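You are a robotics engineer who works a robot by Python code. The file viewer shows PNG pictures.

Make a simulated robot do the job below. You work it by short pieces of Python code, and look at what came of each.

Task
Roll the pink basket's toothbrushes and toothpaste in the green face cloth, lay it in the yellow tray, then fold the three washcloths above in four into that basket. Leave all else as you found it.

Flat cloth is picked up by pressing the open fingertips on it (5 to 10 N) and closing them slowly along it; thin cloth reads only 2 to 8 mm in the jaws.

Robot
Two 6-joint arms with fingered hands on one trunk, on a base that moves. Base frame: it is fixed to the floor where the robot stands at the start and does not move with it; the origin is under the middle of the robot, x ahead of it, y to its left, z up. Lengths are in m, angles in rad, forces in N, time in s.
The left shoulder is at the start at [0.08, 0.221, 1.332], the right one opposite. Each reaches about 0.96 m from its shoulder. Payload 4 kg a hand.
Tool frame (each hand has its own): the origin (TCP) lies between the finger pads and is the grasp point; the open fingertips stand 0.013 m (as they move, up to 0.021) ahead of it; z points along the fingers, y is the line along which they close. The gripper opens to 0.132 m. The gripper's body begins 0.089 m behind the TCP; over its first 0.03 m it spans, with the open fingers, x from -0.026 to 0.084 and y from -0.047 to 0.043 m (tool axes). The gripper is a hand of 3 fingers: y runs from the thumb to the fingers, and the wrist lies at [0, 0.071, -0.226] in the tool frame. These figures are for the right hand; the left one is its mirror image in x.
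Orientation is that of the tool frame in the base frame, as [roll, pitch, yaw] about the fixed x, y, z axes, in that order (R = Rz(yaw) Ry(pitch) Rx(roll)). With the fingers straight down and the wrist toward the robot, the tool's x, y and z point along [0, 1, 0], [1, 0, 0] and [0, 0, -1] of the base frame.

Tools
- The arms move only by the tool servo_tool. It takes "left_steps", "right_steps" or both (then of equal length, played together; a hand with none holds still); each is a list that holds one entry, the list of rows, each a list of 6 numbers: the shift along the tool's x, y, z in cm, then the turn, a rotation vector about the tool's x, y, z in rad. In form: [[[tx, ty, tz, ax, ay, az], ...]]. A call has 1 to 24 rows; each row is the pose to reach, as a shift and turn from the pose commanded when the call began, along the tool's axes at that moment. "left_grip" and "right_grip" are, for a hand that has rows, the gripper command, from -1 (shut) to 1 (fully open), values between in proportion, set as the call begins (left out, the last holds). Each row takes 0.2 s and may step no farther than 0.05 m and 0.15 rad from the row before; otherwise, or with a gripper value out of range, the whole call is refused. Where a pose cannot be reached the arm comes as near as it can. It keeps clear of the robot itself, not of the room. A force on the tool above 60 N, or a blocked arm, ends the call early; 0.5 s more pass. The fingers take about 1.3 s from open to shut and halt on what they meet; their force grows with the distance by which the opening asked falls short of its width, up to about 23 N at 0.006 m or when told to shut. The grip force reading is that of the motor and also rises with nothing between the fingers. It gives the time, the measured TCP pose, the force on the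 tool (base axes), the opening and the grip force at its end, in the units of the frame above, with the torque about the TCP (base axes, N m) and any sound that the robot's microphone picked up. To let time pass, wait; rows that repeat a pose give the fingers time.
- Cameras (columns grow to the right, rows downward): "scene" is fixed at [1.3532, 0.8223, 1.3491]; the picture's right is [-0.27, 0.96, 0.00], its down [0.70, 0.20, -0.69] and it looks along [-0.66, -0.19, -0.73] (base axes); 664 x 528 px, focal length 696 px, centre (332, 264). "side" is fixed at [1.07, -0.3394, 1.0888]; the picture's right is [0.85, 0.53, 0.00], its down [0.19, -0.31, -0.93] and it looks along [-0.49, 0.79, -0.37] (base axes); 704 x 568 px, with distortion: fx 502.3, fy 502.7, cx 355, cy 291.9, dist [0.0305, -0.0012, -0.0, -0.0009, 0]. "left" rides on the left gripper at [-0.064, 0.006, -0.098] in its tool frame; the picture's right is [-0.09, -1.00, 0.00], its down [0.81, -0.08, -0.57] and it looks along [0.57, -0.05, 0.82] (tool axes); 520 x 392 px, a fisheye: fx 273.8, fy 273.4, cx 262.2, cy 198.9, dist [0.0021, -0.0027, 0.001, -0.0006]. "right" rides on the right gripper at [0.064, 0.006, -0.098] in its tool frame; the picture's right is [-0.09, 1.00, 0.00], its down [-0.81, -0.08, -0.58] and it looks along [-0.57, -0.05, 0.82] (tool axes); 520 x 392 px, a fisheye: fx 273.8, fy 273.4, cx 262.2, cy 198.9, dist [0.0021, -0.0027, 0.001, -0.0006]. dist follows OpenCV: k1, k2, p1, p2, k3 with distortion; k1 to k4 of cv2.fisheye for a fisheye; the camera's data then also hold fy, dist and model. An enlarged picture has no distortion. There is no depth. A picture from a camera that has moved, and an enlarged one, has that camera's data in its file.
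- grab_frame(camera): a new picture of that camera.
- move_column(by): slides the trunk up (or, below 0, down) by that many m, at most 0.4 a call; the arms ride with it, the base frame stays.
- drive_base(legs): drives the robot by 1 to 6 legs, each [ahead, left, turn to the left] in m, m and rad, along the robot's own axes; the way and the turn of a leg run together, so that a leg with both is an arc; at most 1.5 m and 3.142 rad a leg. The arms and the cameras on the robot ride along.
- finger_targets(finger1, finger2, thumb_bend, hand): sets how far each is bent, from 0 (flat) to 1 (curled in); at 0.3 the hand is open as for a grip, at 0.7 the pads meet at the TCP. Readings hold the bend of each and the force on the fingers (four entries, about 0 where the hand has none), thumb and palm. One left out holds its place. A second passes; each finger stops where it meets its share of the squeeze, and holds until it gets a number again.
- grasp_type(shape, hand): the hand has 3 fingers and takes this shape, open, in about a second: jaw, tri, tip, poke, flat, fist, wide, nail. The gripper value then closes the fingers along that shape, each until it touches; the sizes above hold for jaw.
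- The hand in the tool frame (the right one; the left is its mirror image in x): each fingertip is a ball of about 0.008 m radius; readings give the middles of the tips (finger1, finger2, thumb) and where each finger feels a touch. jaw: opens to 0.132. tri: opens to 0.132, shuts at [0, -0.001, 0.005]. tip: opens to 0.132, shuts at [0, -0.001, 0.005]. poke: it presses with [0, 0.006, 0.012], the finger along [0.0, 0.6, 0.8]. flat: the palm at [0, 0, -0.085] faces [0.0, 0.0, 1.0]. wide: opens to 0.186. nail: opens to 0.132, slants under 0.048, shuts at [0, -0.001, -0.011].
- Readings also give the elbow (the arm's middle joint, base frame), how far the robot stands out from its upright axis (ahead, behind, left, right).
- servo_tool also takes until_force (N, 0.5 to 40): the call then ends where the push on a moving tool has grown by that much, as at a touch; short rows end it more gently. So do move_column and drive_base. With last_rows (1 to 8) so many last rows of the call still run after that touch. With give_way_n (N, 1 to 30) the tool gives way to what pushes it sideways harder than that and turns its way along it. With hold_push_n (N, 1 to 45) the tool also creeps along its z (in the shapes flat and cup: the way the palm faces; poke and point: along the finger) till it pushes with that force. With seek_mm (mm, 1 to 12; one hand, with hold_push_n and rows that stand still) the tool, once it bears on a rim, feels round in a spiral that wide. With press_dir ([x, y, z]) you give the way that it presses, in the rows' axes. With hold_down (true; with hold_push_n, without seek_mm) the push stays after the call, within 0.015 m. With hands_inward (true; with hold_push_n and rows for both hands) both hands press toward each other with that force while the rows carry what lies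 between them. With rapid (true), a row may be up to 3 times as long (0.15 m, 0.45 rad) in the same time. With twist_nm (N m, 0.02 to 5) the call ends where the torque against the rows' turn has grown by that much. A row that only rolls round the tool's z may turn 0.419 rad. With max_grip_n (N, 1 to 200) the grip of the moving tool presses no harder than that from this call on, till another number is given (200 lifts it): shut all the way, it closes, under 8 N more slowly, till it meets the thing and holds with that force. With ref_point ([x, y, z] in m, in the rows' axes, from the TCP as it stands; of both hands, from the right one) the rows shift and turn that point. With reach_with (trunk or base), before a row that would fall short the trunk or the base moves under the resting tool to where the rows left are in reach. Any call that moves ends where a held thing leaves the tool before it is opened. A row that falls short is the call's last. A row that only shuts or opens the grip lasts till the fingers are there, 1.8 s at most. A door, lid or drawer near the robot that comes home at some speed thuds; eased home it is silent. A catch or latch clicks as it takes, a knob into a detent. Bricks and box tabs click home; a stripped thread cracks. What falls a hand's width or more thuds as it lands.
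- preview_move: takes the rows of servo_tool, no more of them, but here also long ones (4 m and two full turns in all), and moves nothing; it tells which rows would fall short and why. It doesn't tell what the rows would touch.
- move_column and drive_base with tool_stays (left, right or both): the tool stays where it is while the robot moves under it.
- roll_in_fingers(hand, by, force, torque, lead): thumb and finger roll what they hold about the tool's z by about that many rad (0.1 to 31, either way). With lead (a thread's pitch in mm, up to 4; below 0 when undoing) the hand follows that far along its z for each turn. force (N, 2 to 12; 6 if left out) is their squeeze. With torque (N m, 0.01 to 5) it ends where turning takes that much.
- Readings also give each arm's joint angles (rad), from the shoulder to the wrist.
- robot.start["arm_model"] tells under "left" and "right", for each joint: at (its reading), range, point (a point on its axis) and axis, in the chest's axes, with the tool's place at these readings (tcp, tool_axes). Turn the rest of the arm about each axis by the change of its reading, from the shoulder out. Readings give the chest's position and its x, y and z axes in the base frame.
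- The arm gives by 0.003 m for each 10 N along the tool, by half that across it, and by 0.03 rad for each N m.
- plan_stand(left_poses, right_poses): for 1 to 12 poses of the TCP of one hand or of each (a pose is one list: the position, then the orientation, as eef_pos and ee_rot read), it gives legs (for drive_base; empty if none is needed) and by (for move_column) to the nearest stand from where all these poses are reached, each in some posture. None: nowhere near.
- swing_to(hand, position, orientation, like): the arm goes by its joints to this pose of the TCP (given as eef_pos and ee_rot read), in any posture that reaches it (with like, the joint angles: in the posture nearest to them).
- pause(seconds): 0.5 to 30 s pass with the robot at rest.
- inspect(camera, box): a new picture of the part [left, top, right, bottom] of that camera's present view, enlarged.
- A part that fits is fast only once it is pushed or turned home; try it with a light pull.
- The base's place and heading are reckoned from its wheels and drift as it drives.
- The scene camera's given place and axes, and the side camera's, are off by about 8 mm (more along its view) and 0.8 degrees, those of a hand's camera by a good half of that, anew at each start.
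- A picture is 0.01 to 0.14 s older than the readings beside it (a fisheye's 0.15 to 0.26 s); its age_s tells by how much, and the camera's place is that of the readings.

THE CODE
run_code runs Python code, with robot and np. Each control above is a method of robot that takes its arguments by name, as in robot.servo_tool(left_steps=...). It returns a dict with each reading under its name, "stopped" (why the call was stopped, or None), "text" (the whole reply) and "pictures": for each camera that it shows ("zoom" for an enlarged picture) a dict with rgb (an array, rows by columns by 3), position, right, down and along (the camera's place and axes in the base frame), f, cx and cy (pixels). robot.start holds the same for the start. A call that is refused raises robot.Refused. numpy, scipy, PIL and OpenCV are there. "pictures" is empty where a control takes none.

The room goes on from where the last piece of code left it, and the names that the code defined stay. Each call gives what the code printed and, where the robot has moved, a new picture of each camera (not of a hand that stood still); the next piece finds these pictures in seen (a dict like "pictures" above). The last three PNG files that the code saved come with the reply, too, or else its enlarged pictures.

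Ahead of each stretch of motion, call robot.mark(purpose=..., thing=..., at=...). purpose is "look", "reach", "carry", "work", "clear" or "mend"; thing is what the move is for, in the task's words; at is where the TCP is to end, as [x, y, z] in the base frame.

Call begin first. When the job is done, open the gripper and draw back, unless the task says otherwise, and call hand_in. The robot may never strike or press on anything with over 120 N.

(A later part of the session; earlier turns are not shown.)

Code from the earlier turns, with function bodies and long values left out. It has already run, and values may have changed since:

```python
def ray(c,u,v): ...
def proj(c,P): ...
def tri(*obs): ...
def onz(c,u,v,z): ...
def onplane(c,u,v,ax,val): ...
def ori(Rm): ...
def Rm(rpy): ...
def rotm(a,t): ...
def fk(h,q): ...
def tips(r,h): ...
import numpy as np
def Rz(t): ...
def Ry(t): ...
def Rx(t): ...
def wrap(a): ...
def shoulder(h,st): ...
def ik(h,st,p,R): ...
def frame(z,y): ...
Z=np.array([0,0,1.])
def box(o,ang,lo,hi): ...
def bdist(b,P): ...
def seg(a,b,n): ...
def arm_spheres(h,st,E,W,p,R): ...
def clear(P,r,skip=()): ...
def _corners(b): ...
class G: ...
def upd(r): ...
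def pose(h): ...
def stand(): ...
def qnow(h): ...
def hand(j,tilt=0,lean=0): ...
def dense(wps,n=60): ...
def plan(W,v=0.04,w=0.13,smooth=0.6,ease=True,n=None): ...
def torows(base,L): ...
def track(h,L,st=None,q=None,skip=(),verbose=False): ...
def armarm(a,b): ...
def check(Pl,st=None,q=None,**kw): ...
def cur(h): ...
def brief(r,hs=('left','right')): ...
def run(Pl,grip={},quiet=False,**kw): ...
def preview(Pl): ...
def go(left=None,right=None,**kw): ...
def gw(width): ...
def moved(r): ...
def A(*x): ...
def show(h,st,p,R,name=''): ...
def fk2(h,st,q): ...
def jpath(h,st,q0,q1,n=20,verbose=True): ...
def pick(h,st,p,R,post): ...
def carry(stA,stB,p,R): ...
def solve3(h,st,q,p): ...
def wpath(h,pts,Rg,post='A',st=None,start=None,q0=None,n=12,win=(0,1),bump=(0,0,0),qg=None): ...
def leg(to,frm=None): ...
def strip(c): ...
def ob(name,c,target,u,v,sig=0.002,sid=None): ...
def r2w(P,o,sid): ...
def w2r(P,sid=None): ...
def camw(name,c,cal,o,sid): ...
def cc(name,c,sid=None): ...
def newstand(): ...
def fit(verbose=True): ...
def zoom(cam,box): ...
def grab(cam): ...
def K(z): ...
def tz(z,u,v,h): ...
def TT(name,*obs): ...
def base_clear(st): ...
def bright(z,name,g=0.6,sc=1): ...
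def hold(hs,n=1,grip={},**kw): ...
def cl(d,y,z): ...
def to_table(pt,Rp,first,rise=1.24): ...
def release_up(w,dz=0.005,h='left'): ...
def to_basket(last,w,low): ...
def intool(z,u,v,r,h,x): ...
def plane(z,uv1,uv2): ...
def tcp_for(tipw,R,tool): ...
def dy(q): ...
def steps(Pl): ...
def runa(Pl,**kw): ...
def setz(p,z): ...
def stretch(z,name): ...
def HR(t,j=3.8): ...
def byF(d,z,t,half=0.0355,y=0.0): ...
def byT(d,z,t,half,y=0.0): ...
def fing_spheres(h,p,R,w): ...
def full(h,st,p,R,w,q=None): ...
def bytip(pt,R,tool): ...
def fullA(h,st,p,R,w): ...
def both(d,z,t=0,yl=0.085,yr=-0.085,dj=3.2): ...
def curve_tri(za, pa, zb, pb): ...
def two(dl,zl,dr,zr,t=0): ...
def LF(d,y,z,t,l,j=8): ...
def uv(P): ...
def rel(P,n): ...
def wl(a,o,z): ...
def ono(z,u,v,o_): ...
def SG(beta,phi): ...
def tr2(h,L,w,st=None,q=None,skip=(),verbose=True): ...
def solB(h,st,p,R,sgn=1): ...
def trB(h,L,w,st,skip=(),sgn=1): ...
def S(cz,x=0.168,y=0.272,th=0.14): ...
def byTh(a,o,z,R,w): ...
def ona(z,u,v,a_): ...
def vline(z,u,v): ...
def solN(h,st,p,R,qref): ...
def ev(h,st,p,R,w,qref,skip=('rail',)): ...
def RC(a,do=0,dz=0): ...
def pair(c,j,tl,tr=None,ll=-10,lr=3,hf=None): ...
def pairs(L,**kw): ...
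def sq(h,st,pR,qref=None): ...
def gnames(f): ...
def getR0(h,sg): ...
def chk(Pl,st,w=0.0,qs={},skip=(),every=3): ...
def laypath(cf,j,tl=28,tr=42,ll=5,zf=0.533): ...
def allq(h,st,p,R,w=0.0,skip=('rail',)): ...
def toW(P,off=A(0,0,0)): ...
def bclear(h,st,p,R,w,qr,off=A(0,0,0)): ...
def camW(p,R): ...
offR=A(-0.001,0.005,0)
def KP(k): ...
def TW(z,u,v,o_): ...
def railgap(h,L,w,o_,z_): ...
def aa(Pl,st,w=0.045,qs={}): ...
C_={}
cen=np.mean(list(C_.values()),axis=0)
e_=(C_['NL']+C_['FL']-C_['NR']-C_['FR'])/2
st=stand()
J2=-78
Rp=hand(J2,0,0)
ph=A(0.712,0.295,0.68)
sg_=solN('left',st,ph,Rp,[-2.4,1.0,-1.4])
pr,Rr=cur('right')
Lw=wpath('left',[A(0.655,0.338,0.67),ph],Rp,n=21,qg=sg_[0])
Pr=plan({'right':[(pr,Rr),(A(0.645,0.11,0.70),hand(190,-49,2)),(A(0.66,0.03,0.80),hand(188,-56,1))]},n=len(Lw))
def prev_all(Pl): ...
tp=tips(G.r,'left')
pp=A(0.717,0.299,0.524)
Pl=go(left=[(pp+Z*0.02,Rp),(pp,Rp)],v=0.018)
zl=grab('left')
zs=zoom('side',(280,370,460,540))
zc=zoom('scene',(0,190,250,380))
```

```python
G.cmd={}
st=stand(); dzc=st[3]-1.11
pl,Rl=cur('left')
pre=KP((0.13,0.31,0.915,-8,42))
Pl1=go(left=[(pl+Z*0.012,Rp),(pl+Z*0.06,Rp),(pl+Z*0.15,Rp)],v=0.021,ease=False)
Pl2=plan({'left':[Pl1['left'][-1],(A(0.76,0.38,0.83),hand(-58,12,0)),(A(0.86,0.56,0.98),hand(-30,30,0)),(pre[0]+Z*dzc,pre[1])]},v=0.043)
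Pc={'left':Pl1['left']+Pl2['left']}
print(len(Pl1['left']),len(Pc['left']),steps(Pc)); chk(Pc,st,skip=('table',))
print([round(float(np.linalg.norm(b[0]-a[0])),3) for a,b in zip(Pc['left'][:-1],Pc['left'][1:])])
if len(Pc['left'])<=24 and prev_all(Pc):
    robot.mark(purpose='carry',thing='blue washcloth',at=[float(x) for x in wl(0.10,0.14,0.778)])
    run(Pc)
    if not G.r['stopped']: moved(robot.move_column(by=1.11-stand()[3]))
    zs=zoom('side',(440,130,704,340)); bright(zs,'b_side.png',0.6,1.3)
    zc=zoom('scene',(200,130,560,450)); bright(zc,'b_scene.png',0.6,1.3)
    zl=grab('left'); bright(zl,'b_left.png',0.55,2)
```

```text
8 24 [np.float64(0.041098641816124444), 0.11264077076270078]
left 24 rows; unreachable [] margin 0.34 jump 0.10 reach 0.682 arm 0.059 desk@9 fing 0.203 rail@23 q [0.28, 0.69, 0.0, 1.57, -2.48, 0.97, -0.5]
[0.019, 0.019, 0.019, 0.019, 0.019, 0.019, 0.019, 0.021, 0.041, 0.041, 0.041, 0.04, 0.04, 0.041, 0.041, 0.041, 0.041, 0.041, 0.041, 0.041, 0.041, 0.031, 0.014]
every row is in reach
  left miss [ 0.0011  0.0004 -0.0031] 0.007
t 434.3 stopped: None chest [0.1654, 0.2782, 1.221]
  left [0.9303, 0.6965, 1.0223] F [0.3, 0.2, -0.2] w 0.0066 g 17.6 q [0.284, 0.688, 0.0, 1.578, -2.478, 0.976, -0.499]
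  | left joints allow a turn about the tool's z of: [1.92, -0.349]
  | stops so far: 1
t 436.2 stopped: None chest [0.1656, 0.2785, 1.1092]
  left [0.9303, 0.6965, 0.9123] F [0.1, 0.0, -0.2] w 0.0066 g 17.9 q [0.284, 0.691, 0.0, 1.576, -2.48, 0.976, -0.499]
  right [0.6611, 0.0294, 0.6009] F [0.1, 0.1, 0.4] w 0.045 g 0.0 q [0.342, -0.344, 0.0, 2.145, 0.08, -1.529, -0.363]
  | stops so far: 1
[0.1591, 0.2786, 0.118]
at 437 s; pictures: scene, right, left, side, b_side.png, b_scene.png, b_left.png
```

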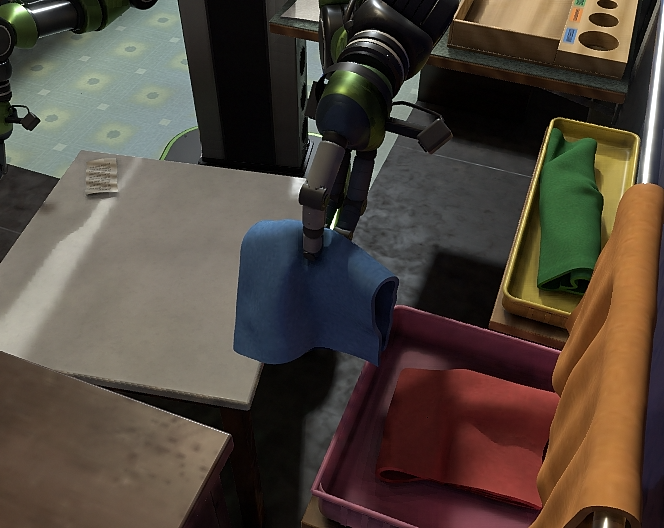

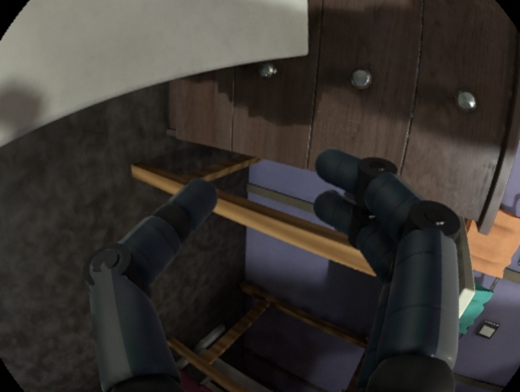

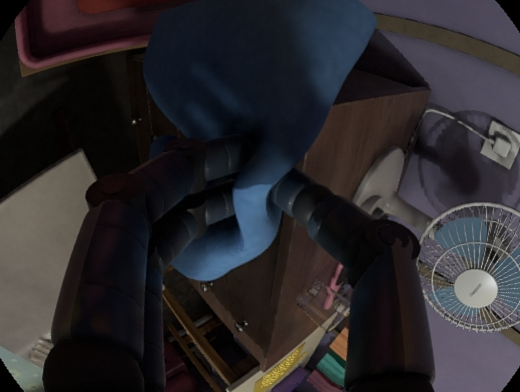

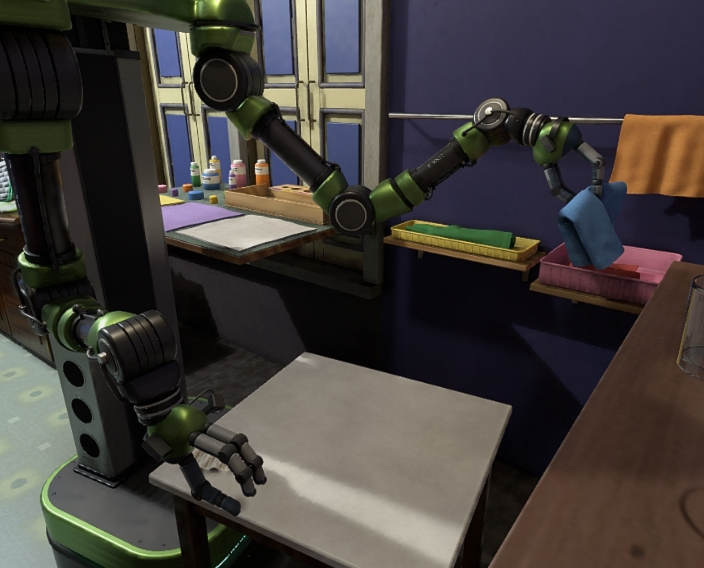

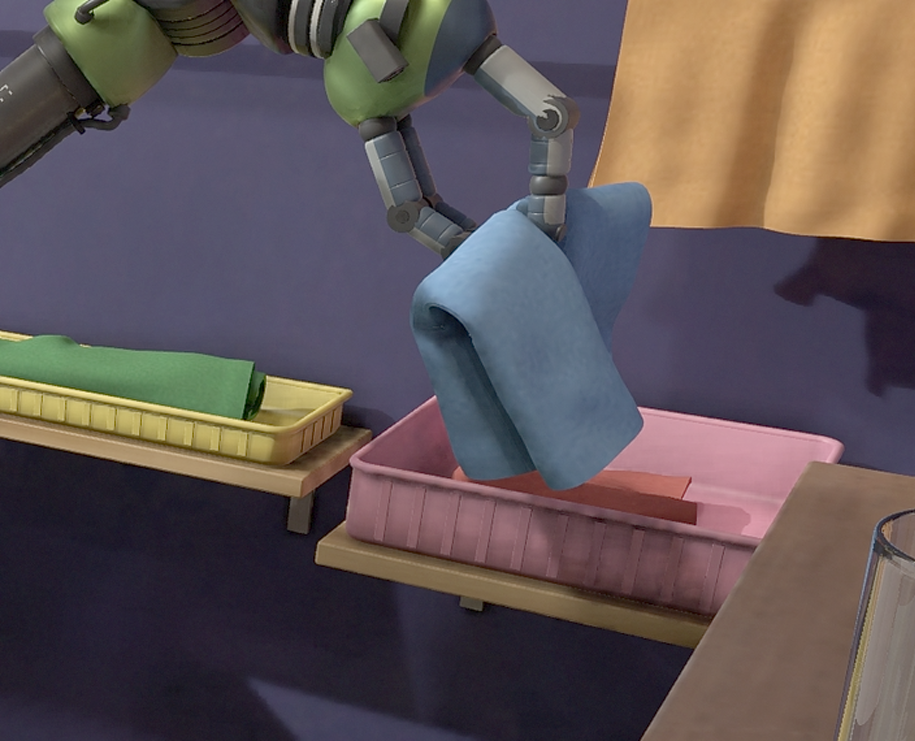

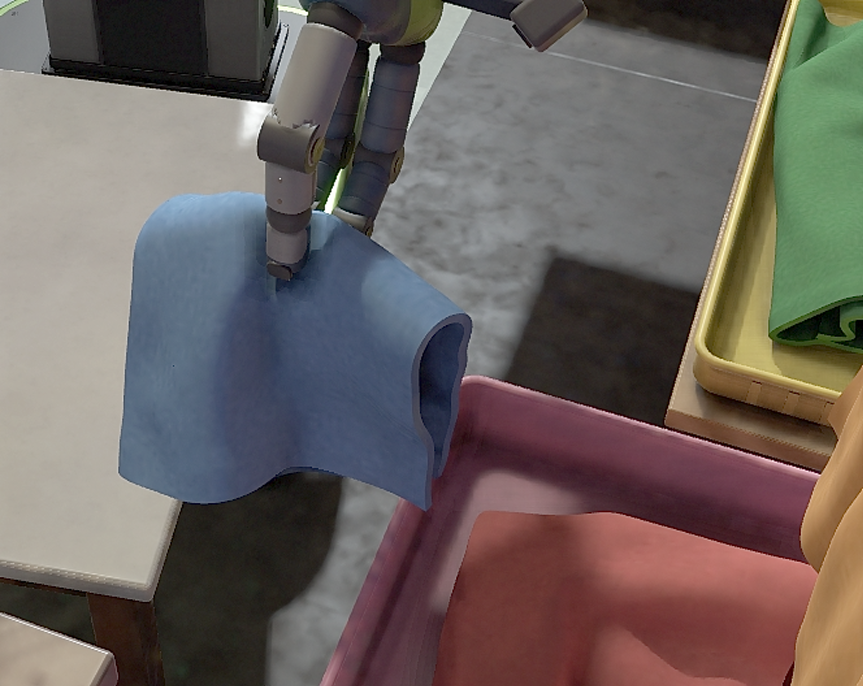

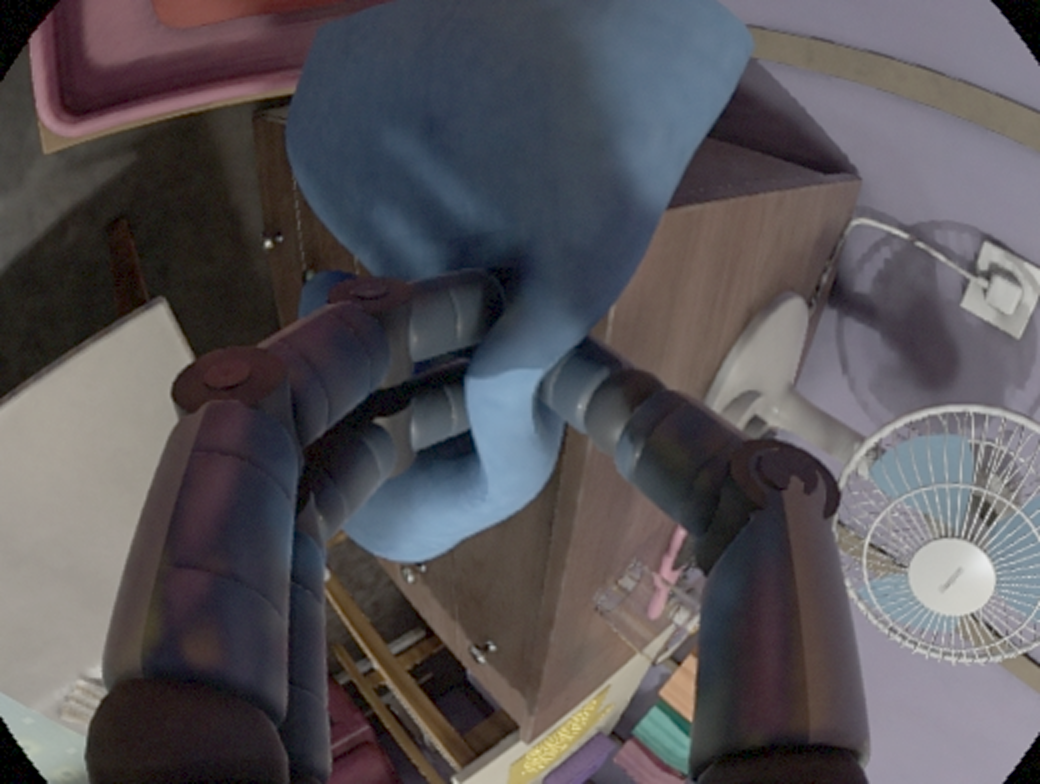

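```python
G.cmd={}
st=stand()
tp=tips(G.r,'left'); P_=TT('thumb',(zs,547/1.3,222/1.3),(zc,286/1.3,258/1.3)); print(tp[2], tp[2]-P_)
key=[(0.178,0.24,0.905,0,48),(0.218,0.185,0.886,7,52),(0.233,0.158,0.862,10,53),(0.228,0.148,0.838,8,53),(0.188,0.143,0.822,2,47),(0.144,0.14,0.799,-4,37),(0.10,0.14,0.776,-5,28)]
Pe=go(left=[KP(k) for k in key],v=0.018,smooth=0.35)
chk(Pe,st,skip=('basket','rail'))
qr=qnow('left')[4:]
for p_,R_ in Pe['left']:
    s=solN('left',st,p_,R_,qr); qr=s[0][4:]
    print(np.round(toW(p_,offR)[0],3),np.round(s[0],2),bclear('left',st,p_,R_,0.008,qr,offR),camW(p_-offR,R_))
prev_all(Pe)
```

```text
thumb [0.9452 0.6916 0.9166] 0.0015
[0.9397 0.6962 0.9153] [-0.0054  0.0046 -0.0013]
left 22 rows; unreachable [] margin 0.38 jump 0.24 reach 0.703 arm 0.044 wall@21 fing 0.061 trayshelf@21 q [0.5, 0.86, 0.0, 0.97, -2.3, 0.94, -0.89]
[0.136 0.302 0.912] [ 0.29  0.69  0.    1.55 -2.48  0.94 -0.51] (0.142, 'F') [0.067 0.235 0.98 ]
[0.146 0.288 0.91 ] [ 0.29  0.71  0.    1.5  -2.47  0.89 -0.53] (0.138, 'F') [0.074 0.222 0.977]
[0.156 0.273 0.908] [ 0.3   0.73  0.    1.45 -2.46  0.83 -0.55] (0.135, 'F') [0.08  0.21  0.974]
[0.165 0.259 0.907] [ 0.31  0.75  0.    1.39 -2.45  0.77 -0.58] (0.133, 'F') [0.087 0.197 0.97 ]
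[0.175 0.244 0.905] [ 0.31  0.77  0.    1.33 -2.43  0.7  -0.61] (0.131, 'F') [0.093 0.185 0.967]
[0.185 0.23  0.902] [ 0.32  0.79  0.    1.26 -2.41  0.64 -0.64] (0.126, 'F') [0.1   0.174 0.962]
[0.195 0.216 0.897] [ 0.32  0.81  0.    1.19 -2.38  0.57 -0.68] (0.121, 'F') [0.108 0.163 0.956]
[0.205 0.203 0.892] [ 0.32  0.84  0.    1.11 -2.34  0.5  -0.74] (0.118, 'F') [0.115 0.152 0.95 ]
[0.215 0.189 0.887] [ 0.32  0.88  0.    1.02 -2.27  0.43 -0.81] (0.115, 'F') [0.123 0.141 0.943]
[0.223 0.176 0.878] [ 0.32  0.91  0.    0.92 -2.17  0.37 -0.93] (0.11, 'F') [0.129 0.131 0.933]
[0.229 0.164 0.867] [ 0.33  0.95  0.    0.81 -2.    0.31 -1.1 ] (0.099, 'R') [0.134 0.121 0.922]
[0.231 0.155 0.854] [ 0.34  0.97  0.    0.72 -1.78  0.3  -1.34] (0.086, 'R') [0.135 0.112 0.908]
[0.226 0.149 0.839] [ 0.36  0.98  0.    0.66 -1.64  0.34 -1.49] (0.075, 'R') [0.132 0.103 0.894]
[0.212 0.146 0.832] [ 0.38  0.95  0.    0.71 -1.77  0.41 -1.35] (0.077, 'R') [0.121 0.096 0.889]
[0.196 0.144 0.825] [ 0.41  0.93  0.    0.77 -1.88  0.5  -1.24] (0.085, 'R') [0.11  0.09  0.886]
[0.18  0.142 0.818] [ 0.43  0.92  0.    0.81 -1.97  0.58 -1.15] (0.081, 'L') [0.099 0.085 0.883]
[0.164 0.141 0.809] [ 0.45  0.91  0.    0.83 -2.05  0.67 -1.09] (0.068, 'L') [0.09  0.081 0.879]
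[0.148 0.14  0.801] [ 0.47  0.91  0.    0.85 -2.11  0.75 -1.04] (0.056, 'L') [0.081 0.077 0.875]
[0.133 0.14  0.793] [ 0.48  0.89  0.    0.89 -2.17  0.82 -0.99] (0.046, 'L') [0.071 0.075 0.87 ]
[0.117 0.14  0.785] [ 0.49  0.87  0.    0.93 -2.24  0.88 -0.94] (0.033, 'L') [0.06  0.075 0.865]
[0.105 0.14  0.779] [ 0.5   0.86  0.    0.96 -2.28  0.92 -0.9 ] (0.023, 'L') [0.052 0.074 0.862]
[0.1   0.14  0.776] [ 0.5   0.86  0.    0.97 -2.3   0.94 -0.89] (0.018, 'L') [0.048 0.074 0.86 ]
every row is in reach
at 437 s; pictures: scene, side
```

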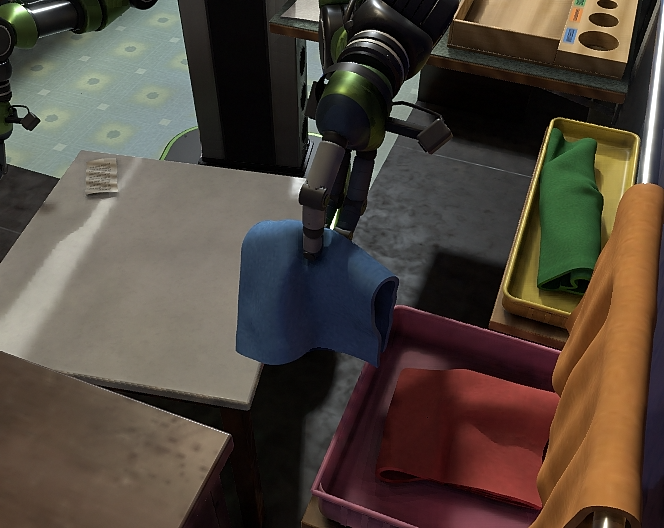

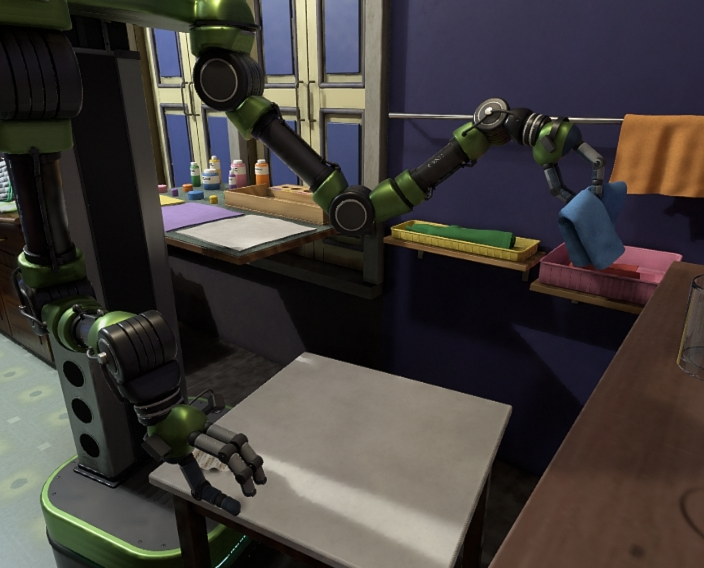

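```python
robot.mark(purpose='carry',thing='blue washcloth',at=[float(x) for x in Pe['left'][-1][0]])
run(Pe)
zs=zoom('side',(500,150,704,330)); bright(zs,'b_side.png',0.6,1.3)
zc=zoom('scene',(300,270,640,528)); bright(zc,'b_scene.png',0.6,1.5)
zl=grab('left'); bright(zl,'b_left.png',0.55,2)
```

```text
left miss [ 0.      0.0012 -0.0014] 0.005
t 442.1 stopped: None chest [0.1658, 0.279, 1.1092]
  left [0.9154, 0.8694, 0.7746] F [-0.5, -0.1, -1.3] w 0.0066 g 17.9 q [0.501, 0.859, 0.0, 0.965, -2.3, 0.939, -0.89]
  | left joints allow a turn about the tool's z of: [0.873, -0.524]
  | stops so far: 1
at 442 s; pictures: scene, left, side, b_side.png, b_scene.png, b_left.png
```

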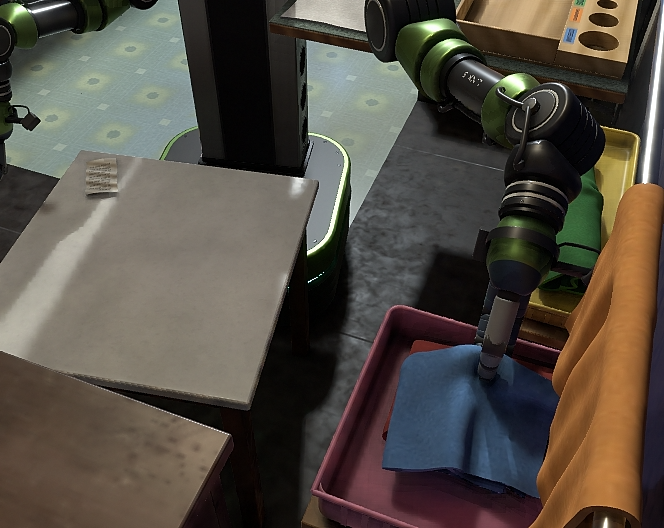

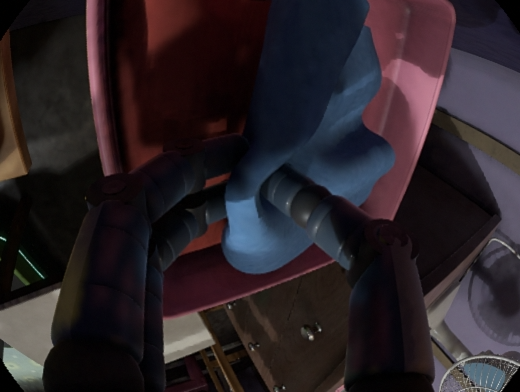

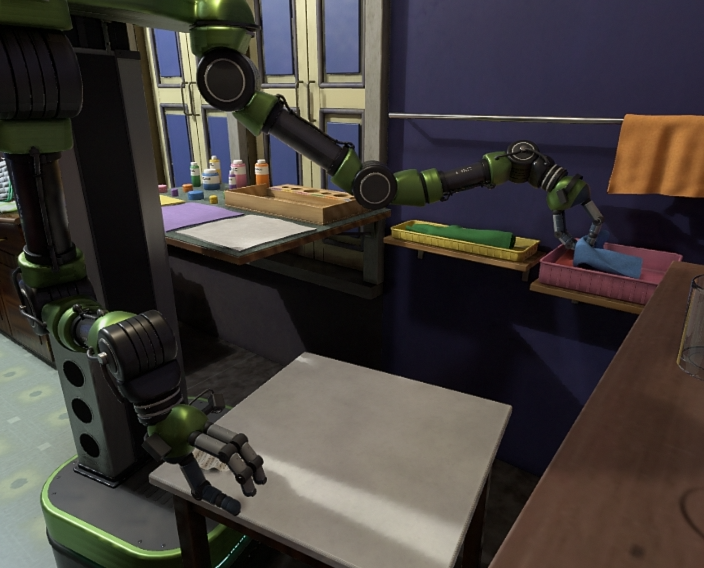

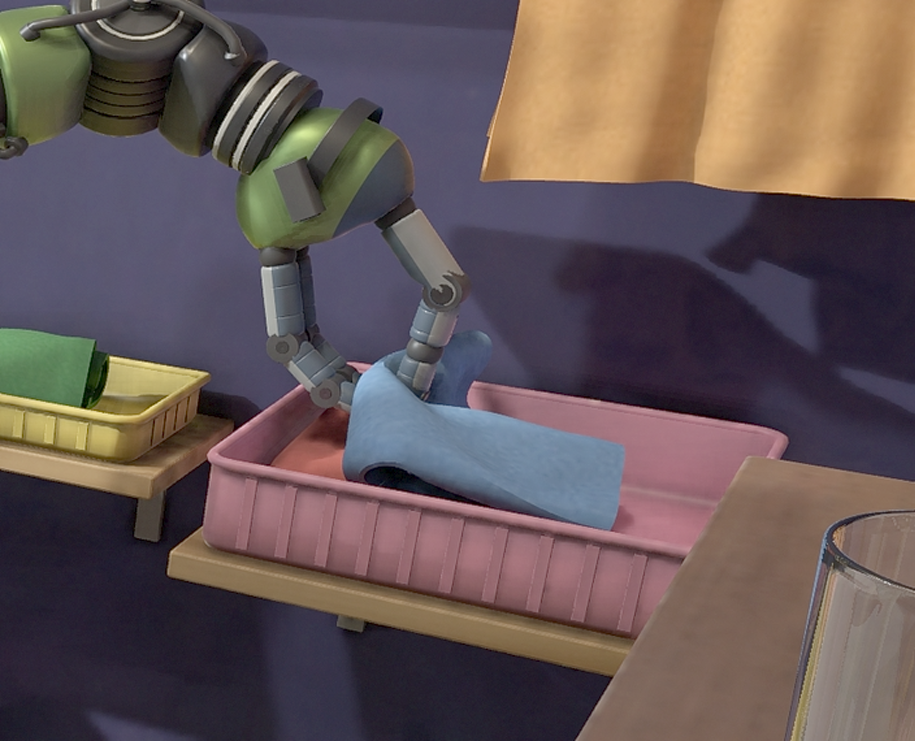

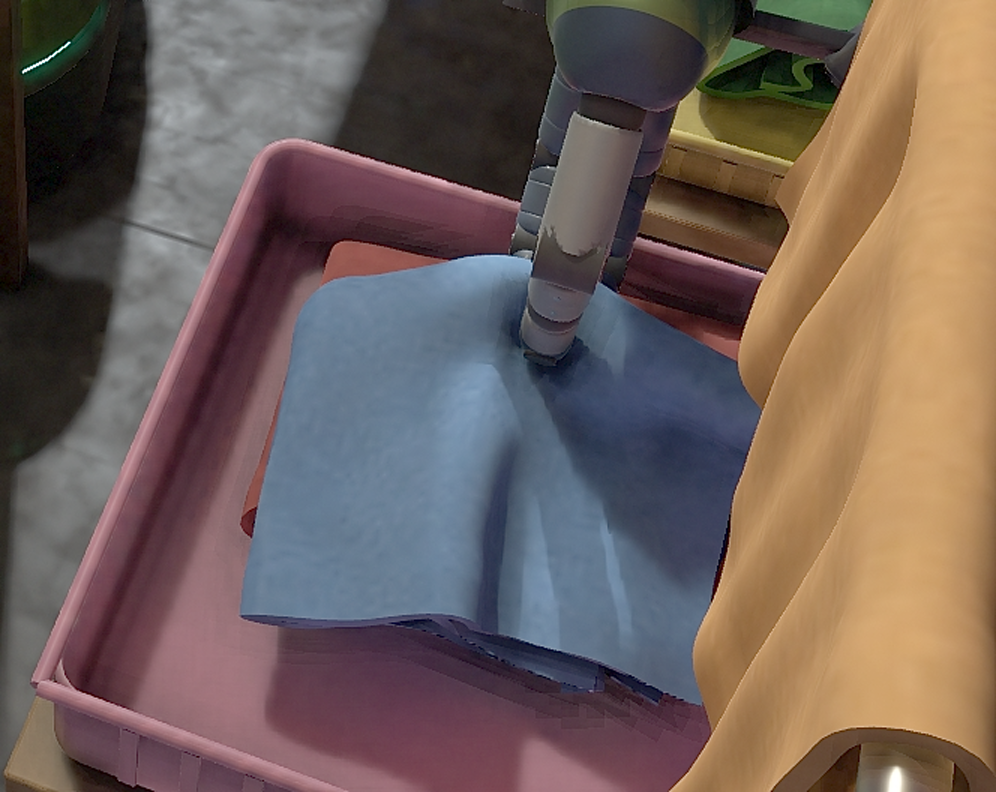

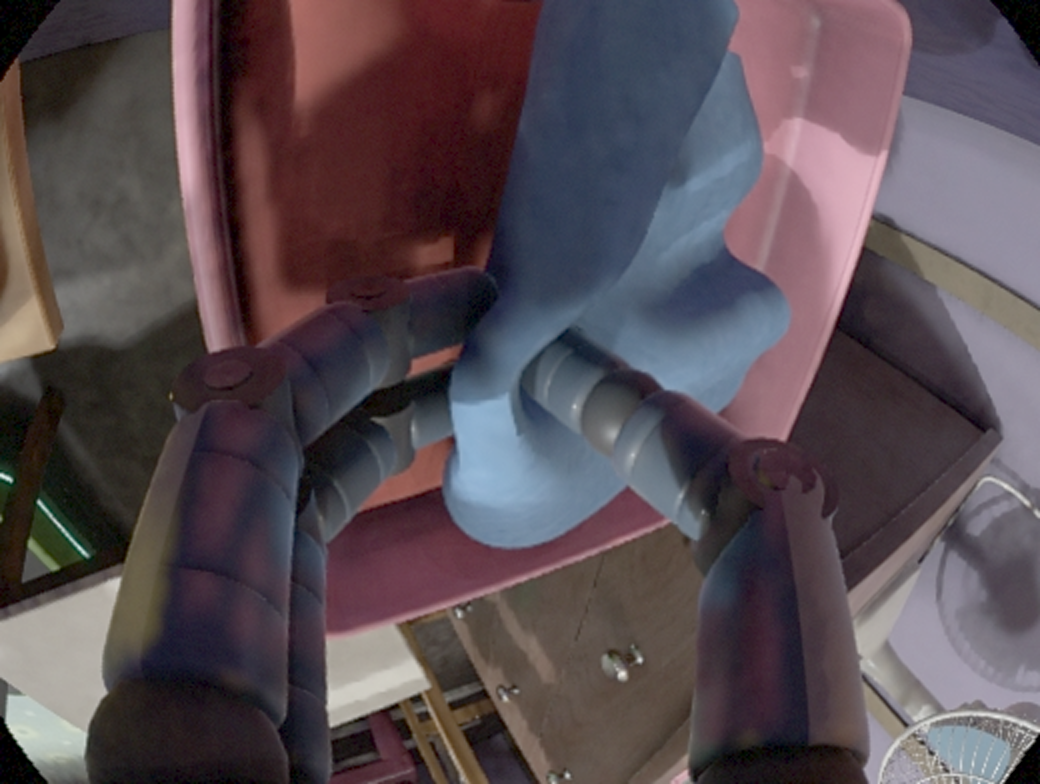

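```python
key=[(0.098,0.14,0.780,-5,26),(0.094,0.14,0.788,-5,24),(0.088,0.142,0.80,-5,23),(0.08,0.149,0.816,-5,24),(0.072,0.163,0.836,-5,26),(0.066,0.185,0.856,-5,29),(0.064,0.21,0.87,-5,32)]
Pr={'left':[KP(k) for k in key]}
qr=qnow('left')[4:]
print([bclear('left',st,p_,R_,min(0.04,0.02*(i+1)),qr,A(-0.005,0.004,0)) for i,(p_,R_) in enumerate(Pr['left'])])
chk(Pr,st,w=0.04,skip=('basket','rail'))
robot.mark(purpose='clear',thing='blue washcloth',at=[float(x) for x in Pr['left'][-1][0]])
run(Pr,grip={'left':gw(0.045)},max_grip_n=200)
zs=zoom('side',(520,210,700,330)); bright(zs,'b_side.png',0.6,1.3)
zc=zoom('scene',(300,290,620,528)); bright(zc,'b_scene.png',0.6,1.5)
zl=grab('left'); bright(zl,'b_left.png',0.55,2)
```

```text
[(0.02, 'L'), (0.021, 'L'), (0.027, 'L'), (0.039, 'L'), (0.057, 'L'), (0.076, 'L'), (0.089, 'L')]
left 7 rows; unreachable [] margin 0.42 jump 0.06 reach 0.671 arm 0.044 wall@1 fing 0.056 trayshelf@0 q [0.46, 0.7, 0.0, 1.51, -2.44, 1.14, -0.57]
  left miss [ 0.001   0.0005 -0.0012] 0.002
t 444.1 stopped: None chest [0.1656, 0.2788, 1.1092]
  left [0.874, 0.8024, 0.8688] F [0.8, -1.3, 0.0] w 0.047 g 0.0 q [0.461, 0.705, 0.0, 1.511, -2.443, 1.141, -0.571]
  | left joints allow a turn about the tool's z of: [1.571, -0.524]
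  | stops so far: 1
at 444 s; pictures: scene, left, side, b_side.png, b_scene.png, b_left.png
```

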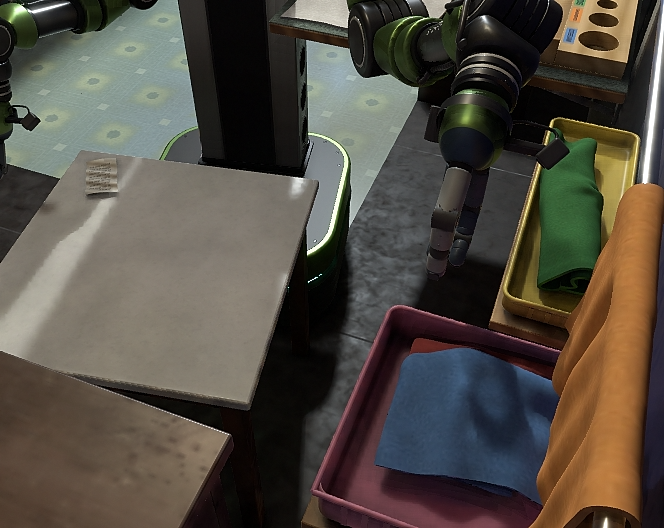

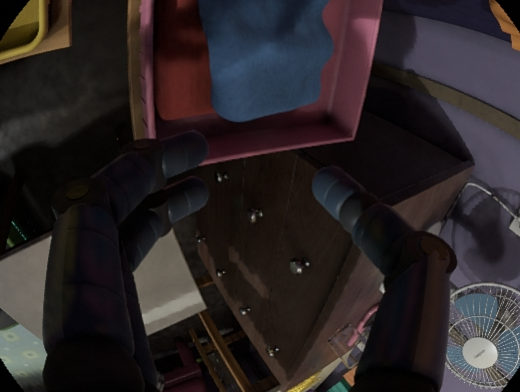

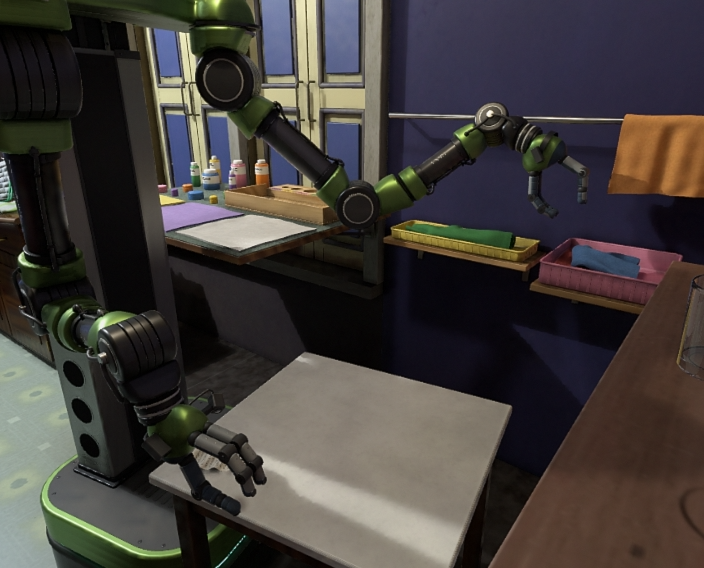

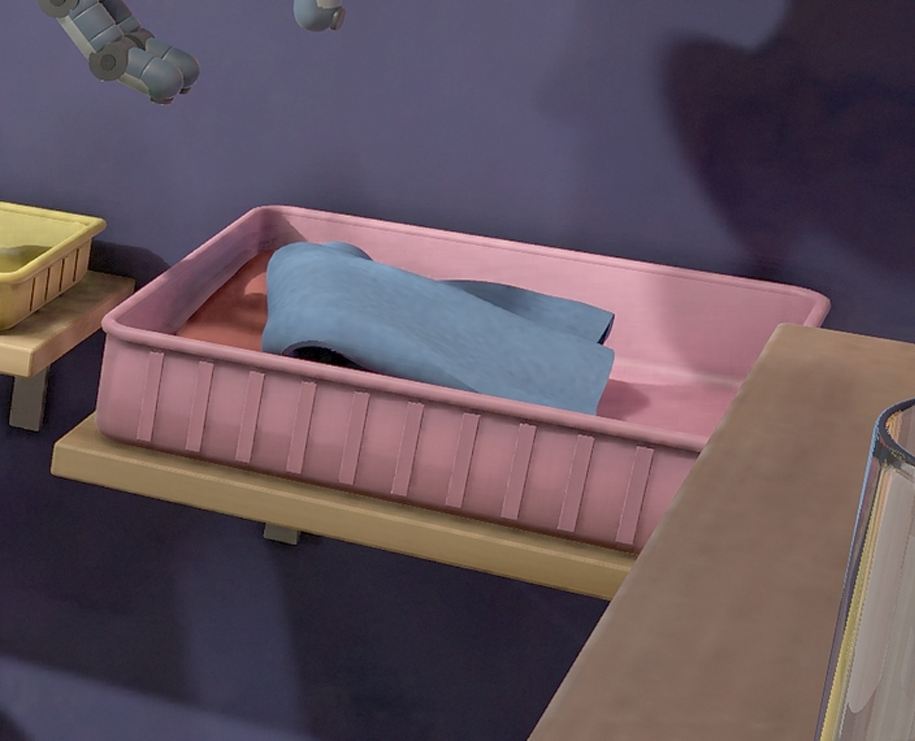

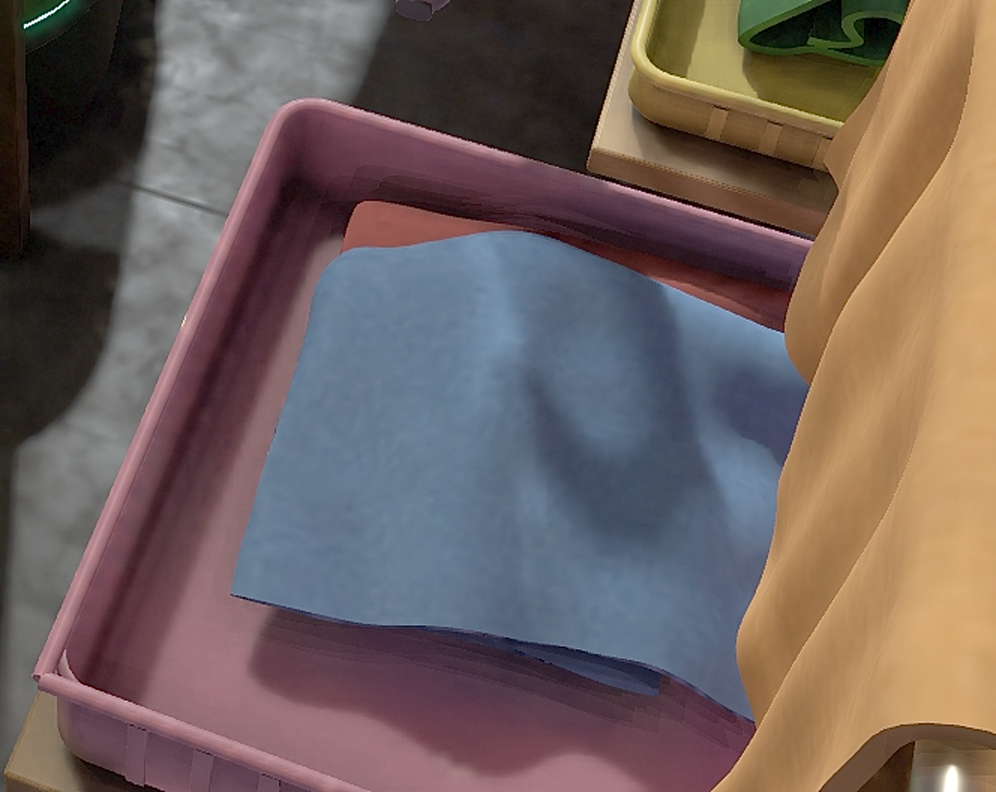

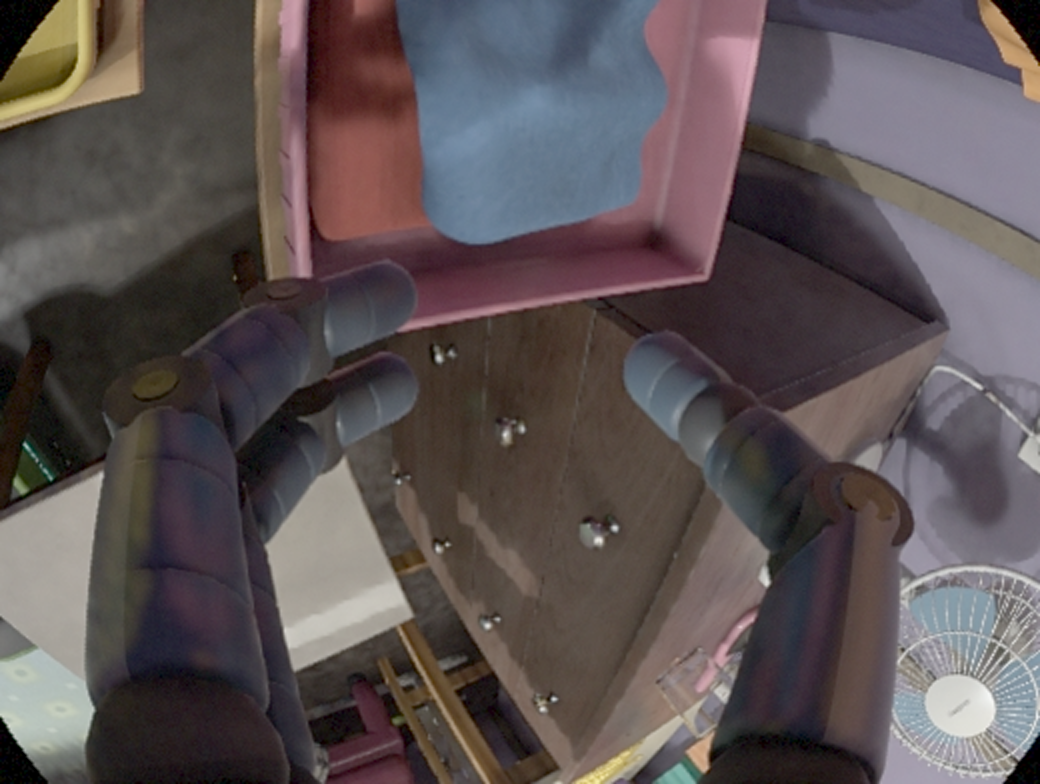

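```python
zs=zoom('side',(555,230,665,295)); bright(zs,'b_side.png',0.5,1.4)
zc=zoom('scene',(360,320,570,520)); bright(zc,'b_scene.png',0.5,1.5)
zl=zoom('left',(130,0,380,170)); bright(zl,'b_left.png',0.5,1.8)
```

```text
at 444 s; pictures: b_side.png, b_scene.png, b_left.png
```

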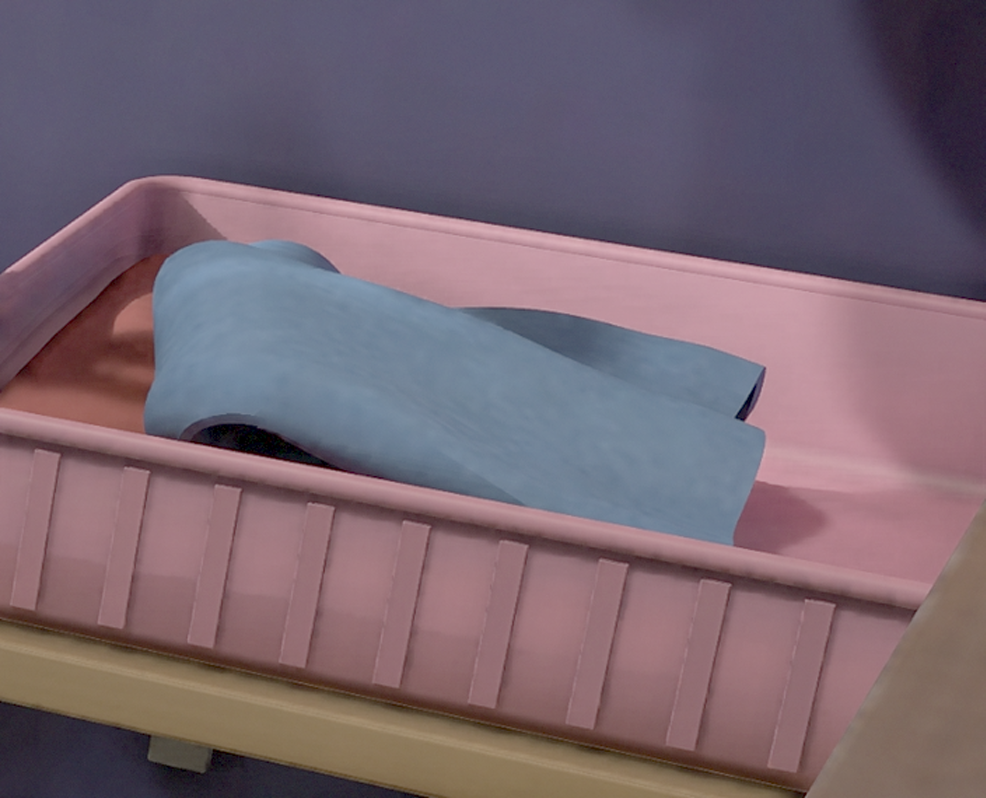

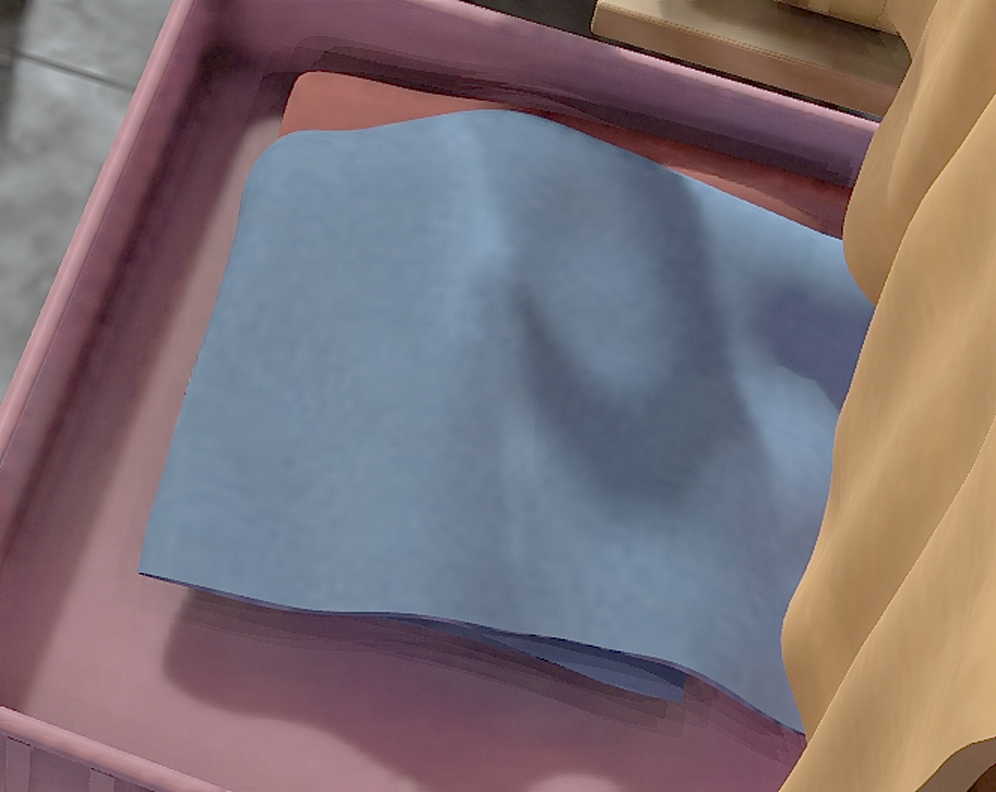

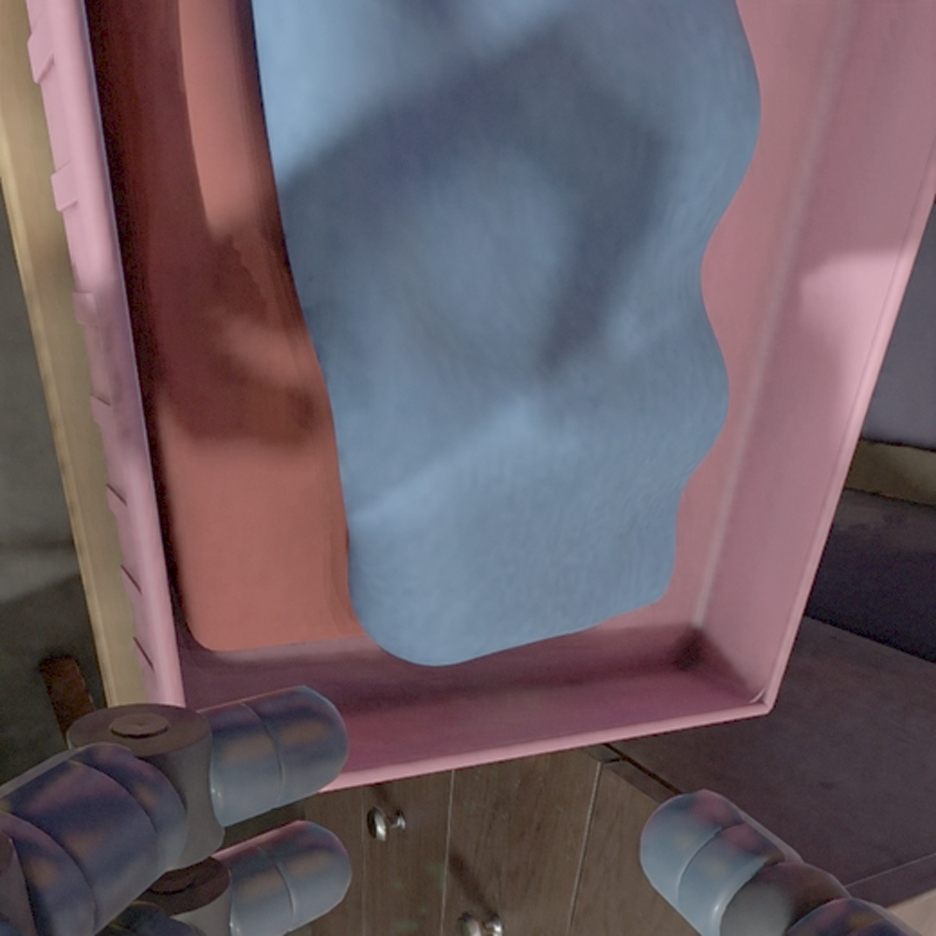

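```python
for nm,obs in dict(hemcorner=((zc,140/1.5,573/1.5),(zl,665/1.8,600/1.8)),arch1=((zs,765/1.4,432/1.4),(zl,728/1.8,410/1.8)),arch1b=((zs,765/1.4,432/1.4),(zc,400/1.5,613/1.5)),arch2=((zs,765/1.4,368/1.4),(zl,760/1.8,110/1.8)),arch2b=((zs,765/1.4,368/1.4),(zc,670/1.5,660/1.5)),ridge=((zs,200/1.4,242/1.4),(zc,490/1.5,112/1.5)),ridgecorner=((zs,160/1.4,420/1.4),(zc,270/1.5,145/1.5)),redcorner=((zc,300/1.5,76/1.5),(zl,200/1.8,642/1.8))).items():
    print('   ',uv(TT(nm,*obs)))
```

```text
hemcorner [1.0336 0.7791 0.7305] 0.0016
    [0.2247 0.2127 0.7305]
arch1 [1.0333 0.8452 0.7467] 0.0012
    [0.2181 0.1469 0.7467]
arch1b [1.0349 0.8395 0.7489] 0.0007
    [0.2202 0.1524 0.7489]
arch2 [1.0285 0.9131 0.743 ] 0.0015
    [0.2069 0.0798 0.743 ]
arch2b [1.0296 0.9014 0.7475] 0.0003
    [0.2091 0.0913 0.7475]
ridge [0.9072 0.8375 0.7757] 0.0001
    [0.0933 0.1664 0.7757]
ridgecorner [0.912  0.7834 0.7463] 0.0004
    [0.1032 0.2199 0.7463]
redcorner [0.8631 0.7854 0.7152] 0.0006
    [0.0543 0.2225 0.7152]
at 444 s; pictures: none, as the robot has not moved
```

```python
offR=A(-0.005,0.004,0)
st=stand()
key=[(0.105,0.185,0.845,3,26),(0.135,0.158,0.805,10,20),(0.131,0.152,0.782,10,19),(0.116,0.15,0.763,10,18),(0.102,0.15,0.750,10,16)]
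Pp=go(left=[KP(k) for k in key],v=0.013,smooth=0.35)
chk(Pp,st,skip=('basket','rail'))
qr=qnow('left')[4:]
for p_,R_ in Pp['left']:
    s=solN('left',st,p_,R_,qr); qr=s[0][4:]
    print(np.round(toW(p_,offR)[0],3),np.round(s[0],2),bclear('left',st,p_,R_,0.008,qr,offR),camW(p_-offR,R_))
prev_all(Pp)
```

```text
left 15 rows; unreachable [] margin 0.08 jump 0.05 reach 0.679 arm 0.067 wall@14 fing 0.056 trayshelf@14 q [0.41, 0.88, 0.0, 0.94, -2.77, 0.91, -0.44]
[0.073 0.206 0.867] [ 0.45  0.72  0.    1.49 -2.47  1.13 -0.56] (0.095, 'L') [0.015 0.141 0.947]
[0.082 0.2   0.86 ] [ 0.44  0.74  0.    1.43 -2.52  1.11 -0.54] (0.091, 'L') [0.024 0.137 0.942]
[0.091 0.194 0.854] [ 0.42  0.77  0.    1.38 -2.57  1.08 -0.51] (0.088, 'L') [0.034 0.133 0.938]
[0.101 0.188 0.848] [ 0.41  0.8   0.    1.31 -2.62  1.06 -0.48] (0.085, 'F') [0.043 0.129 0.933]
[0.109 0.182 0.84 ] [ 0.4   0.82  0.    1.25 -2.66  1.03 -0.46] (0.081, 'F') [0.052 0.124 0.926]
[0.116 0.175 0.831] [ 0.39  0.85  0.    1.18 -2.7   1.   -0.44] (0.075, 'L') [0.059 0.119 0.918]
[0.122 0.169 0.822] [ 0.39  0.88  0.    1.1  -2.73  0.97 -0.43] (0.071, 'L') [0.066 0.114 0.91 ]
[0.129 0.163 0.813] [ 0.38  0.91  0.    1.02 -2.76  0.93 -0.41] (0.067, 'L') [0.073 0.109 0.902]
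[0.134 0.158 0.803] [ 0.38  0.94  0.    0.94 -2.78  0.89 -0.4 ] (0.063, 'L') [0.079 0.104 0.893]
[0.133 0.154 0.791] [ 0.38  0.95  0.    0.91 -2.78  0.87 -0.41] (0.054, 'L') [0.078 0.101 0.881]
[0.129 0.152 0.779] [ 0.39  0.94  0.    0.89 -2.77  0.86 -0.42] (0.043, 'L') [0.075 0.098 0.87 ]
[0.121 0.151 0.769] [ 0.39  0.92  0.    0.91 -2.77  0.87 -0.43] (0.031, 'L') [0.068 0.097 0.86 ]
[0.112 0.15  0.76 ] [ 0.4   0.9   0.    0.93 -2.77  0.88 -0.44] (0.019, 'L') [0.061 0.096 0.851]
[0.105 0.15  0.753] [ 0.4   0.88  0.    0.94 -2.77  0.9  -0.44] (0.01, 'L') [0.055 0.095 0.845]
[0.102 0.15  0.75 ] [ 0.41  0.88  0.    0.94 -2.77  0.91 -0.44] (0.006, 'L') [0.053 0.095 0.843]
every row is in reach
at 444 s; pictures: scene, side
```

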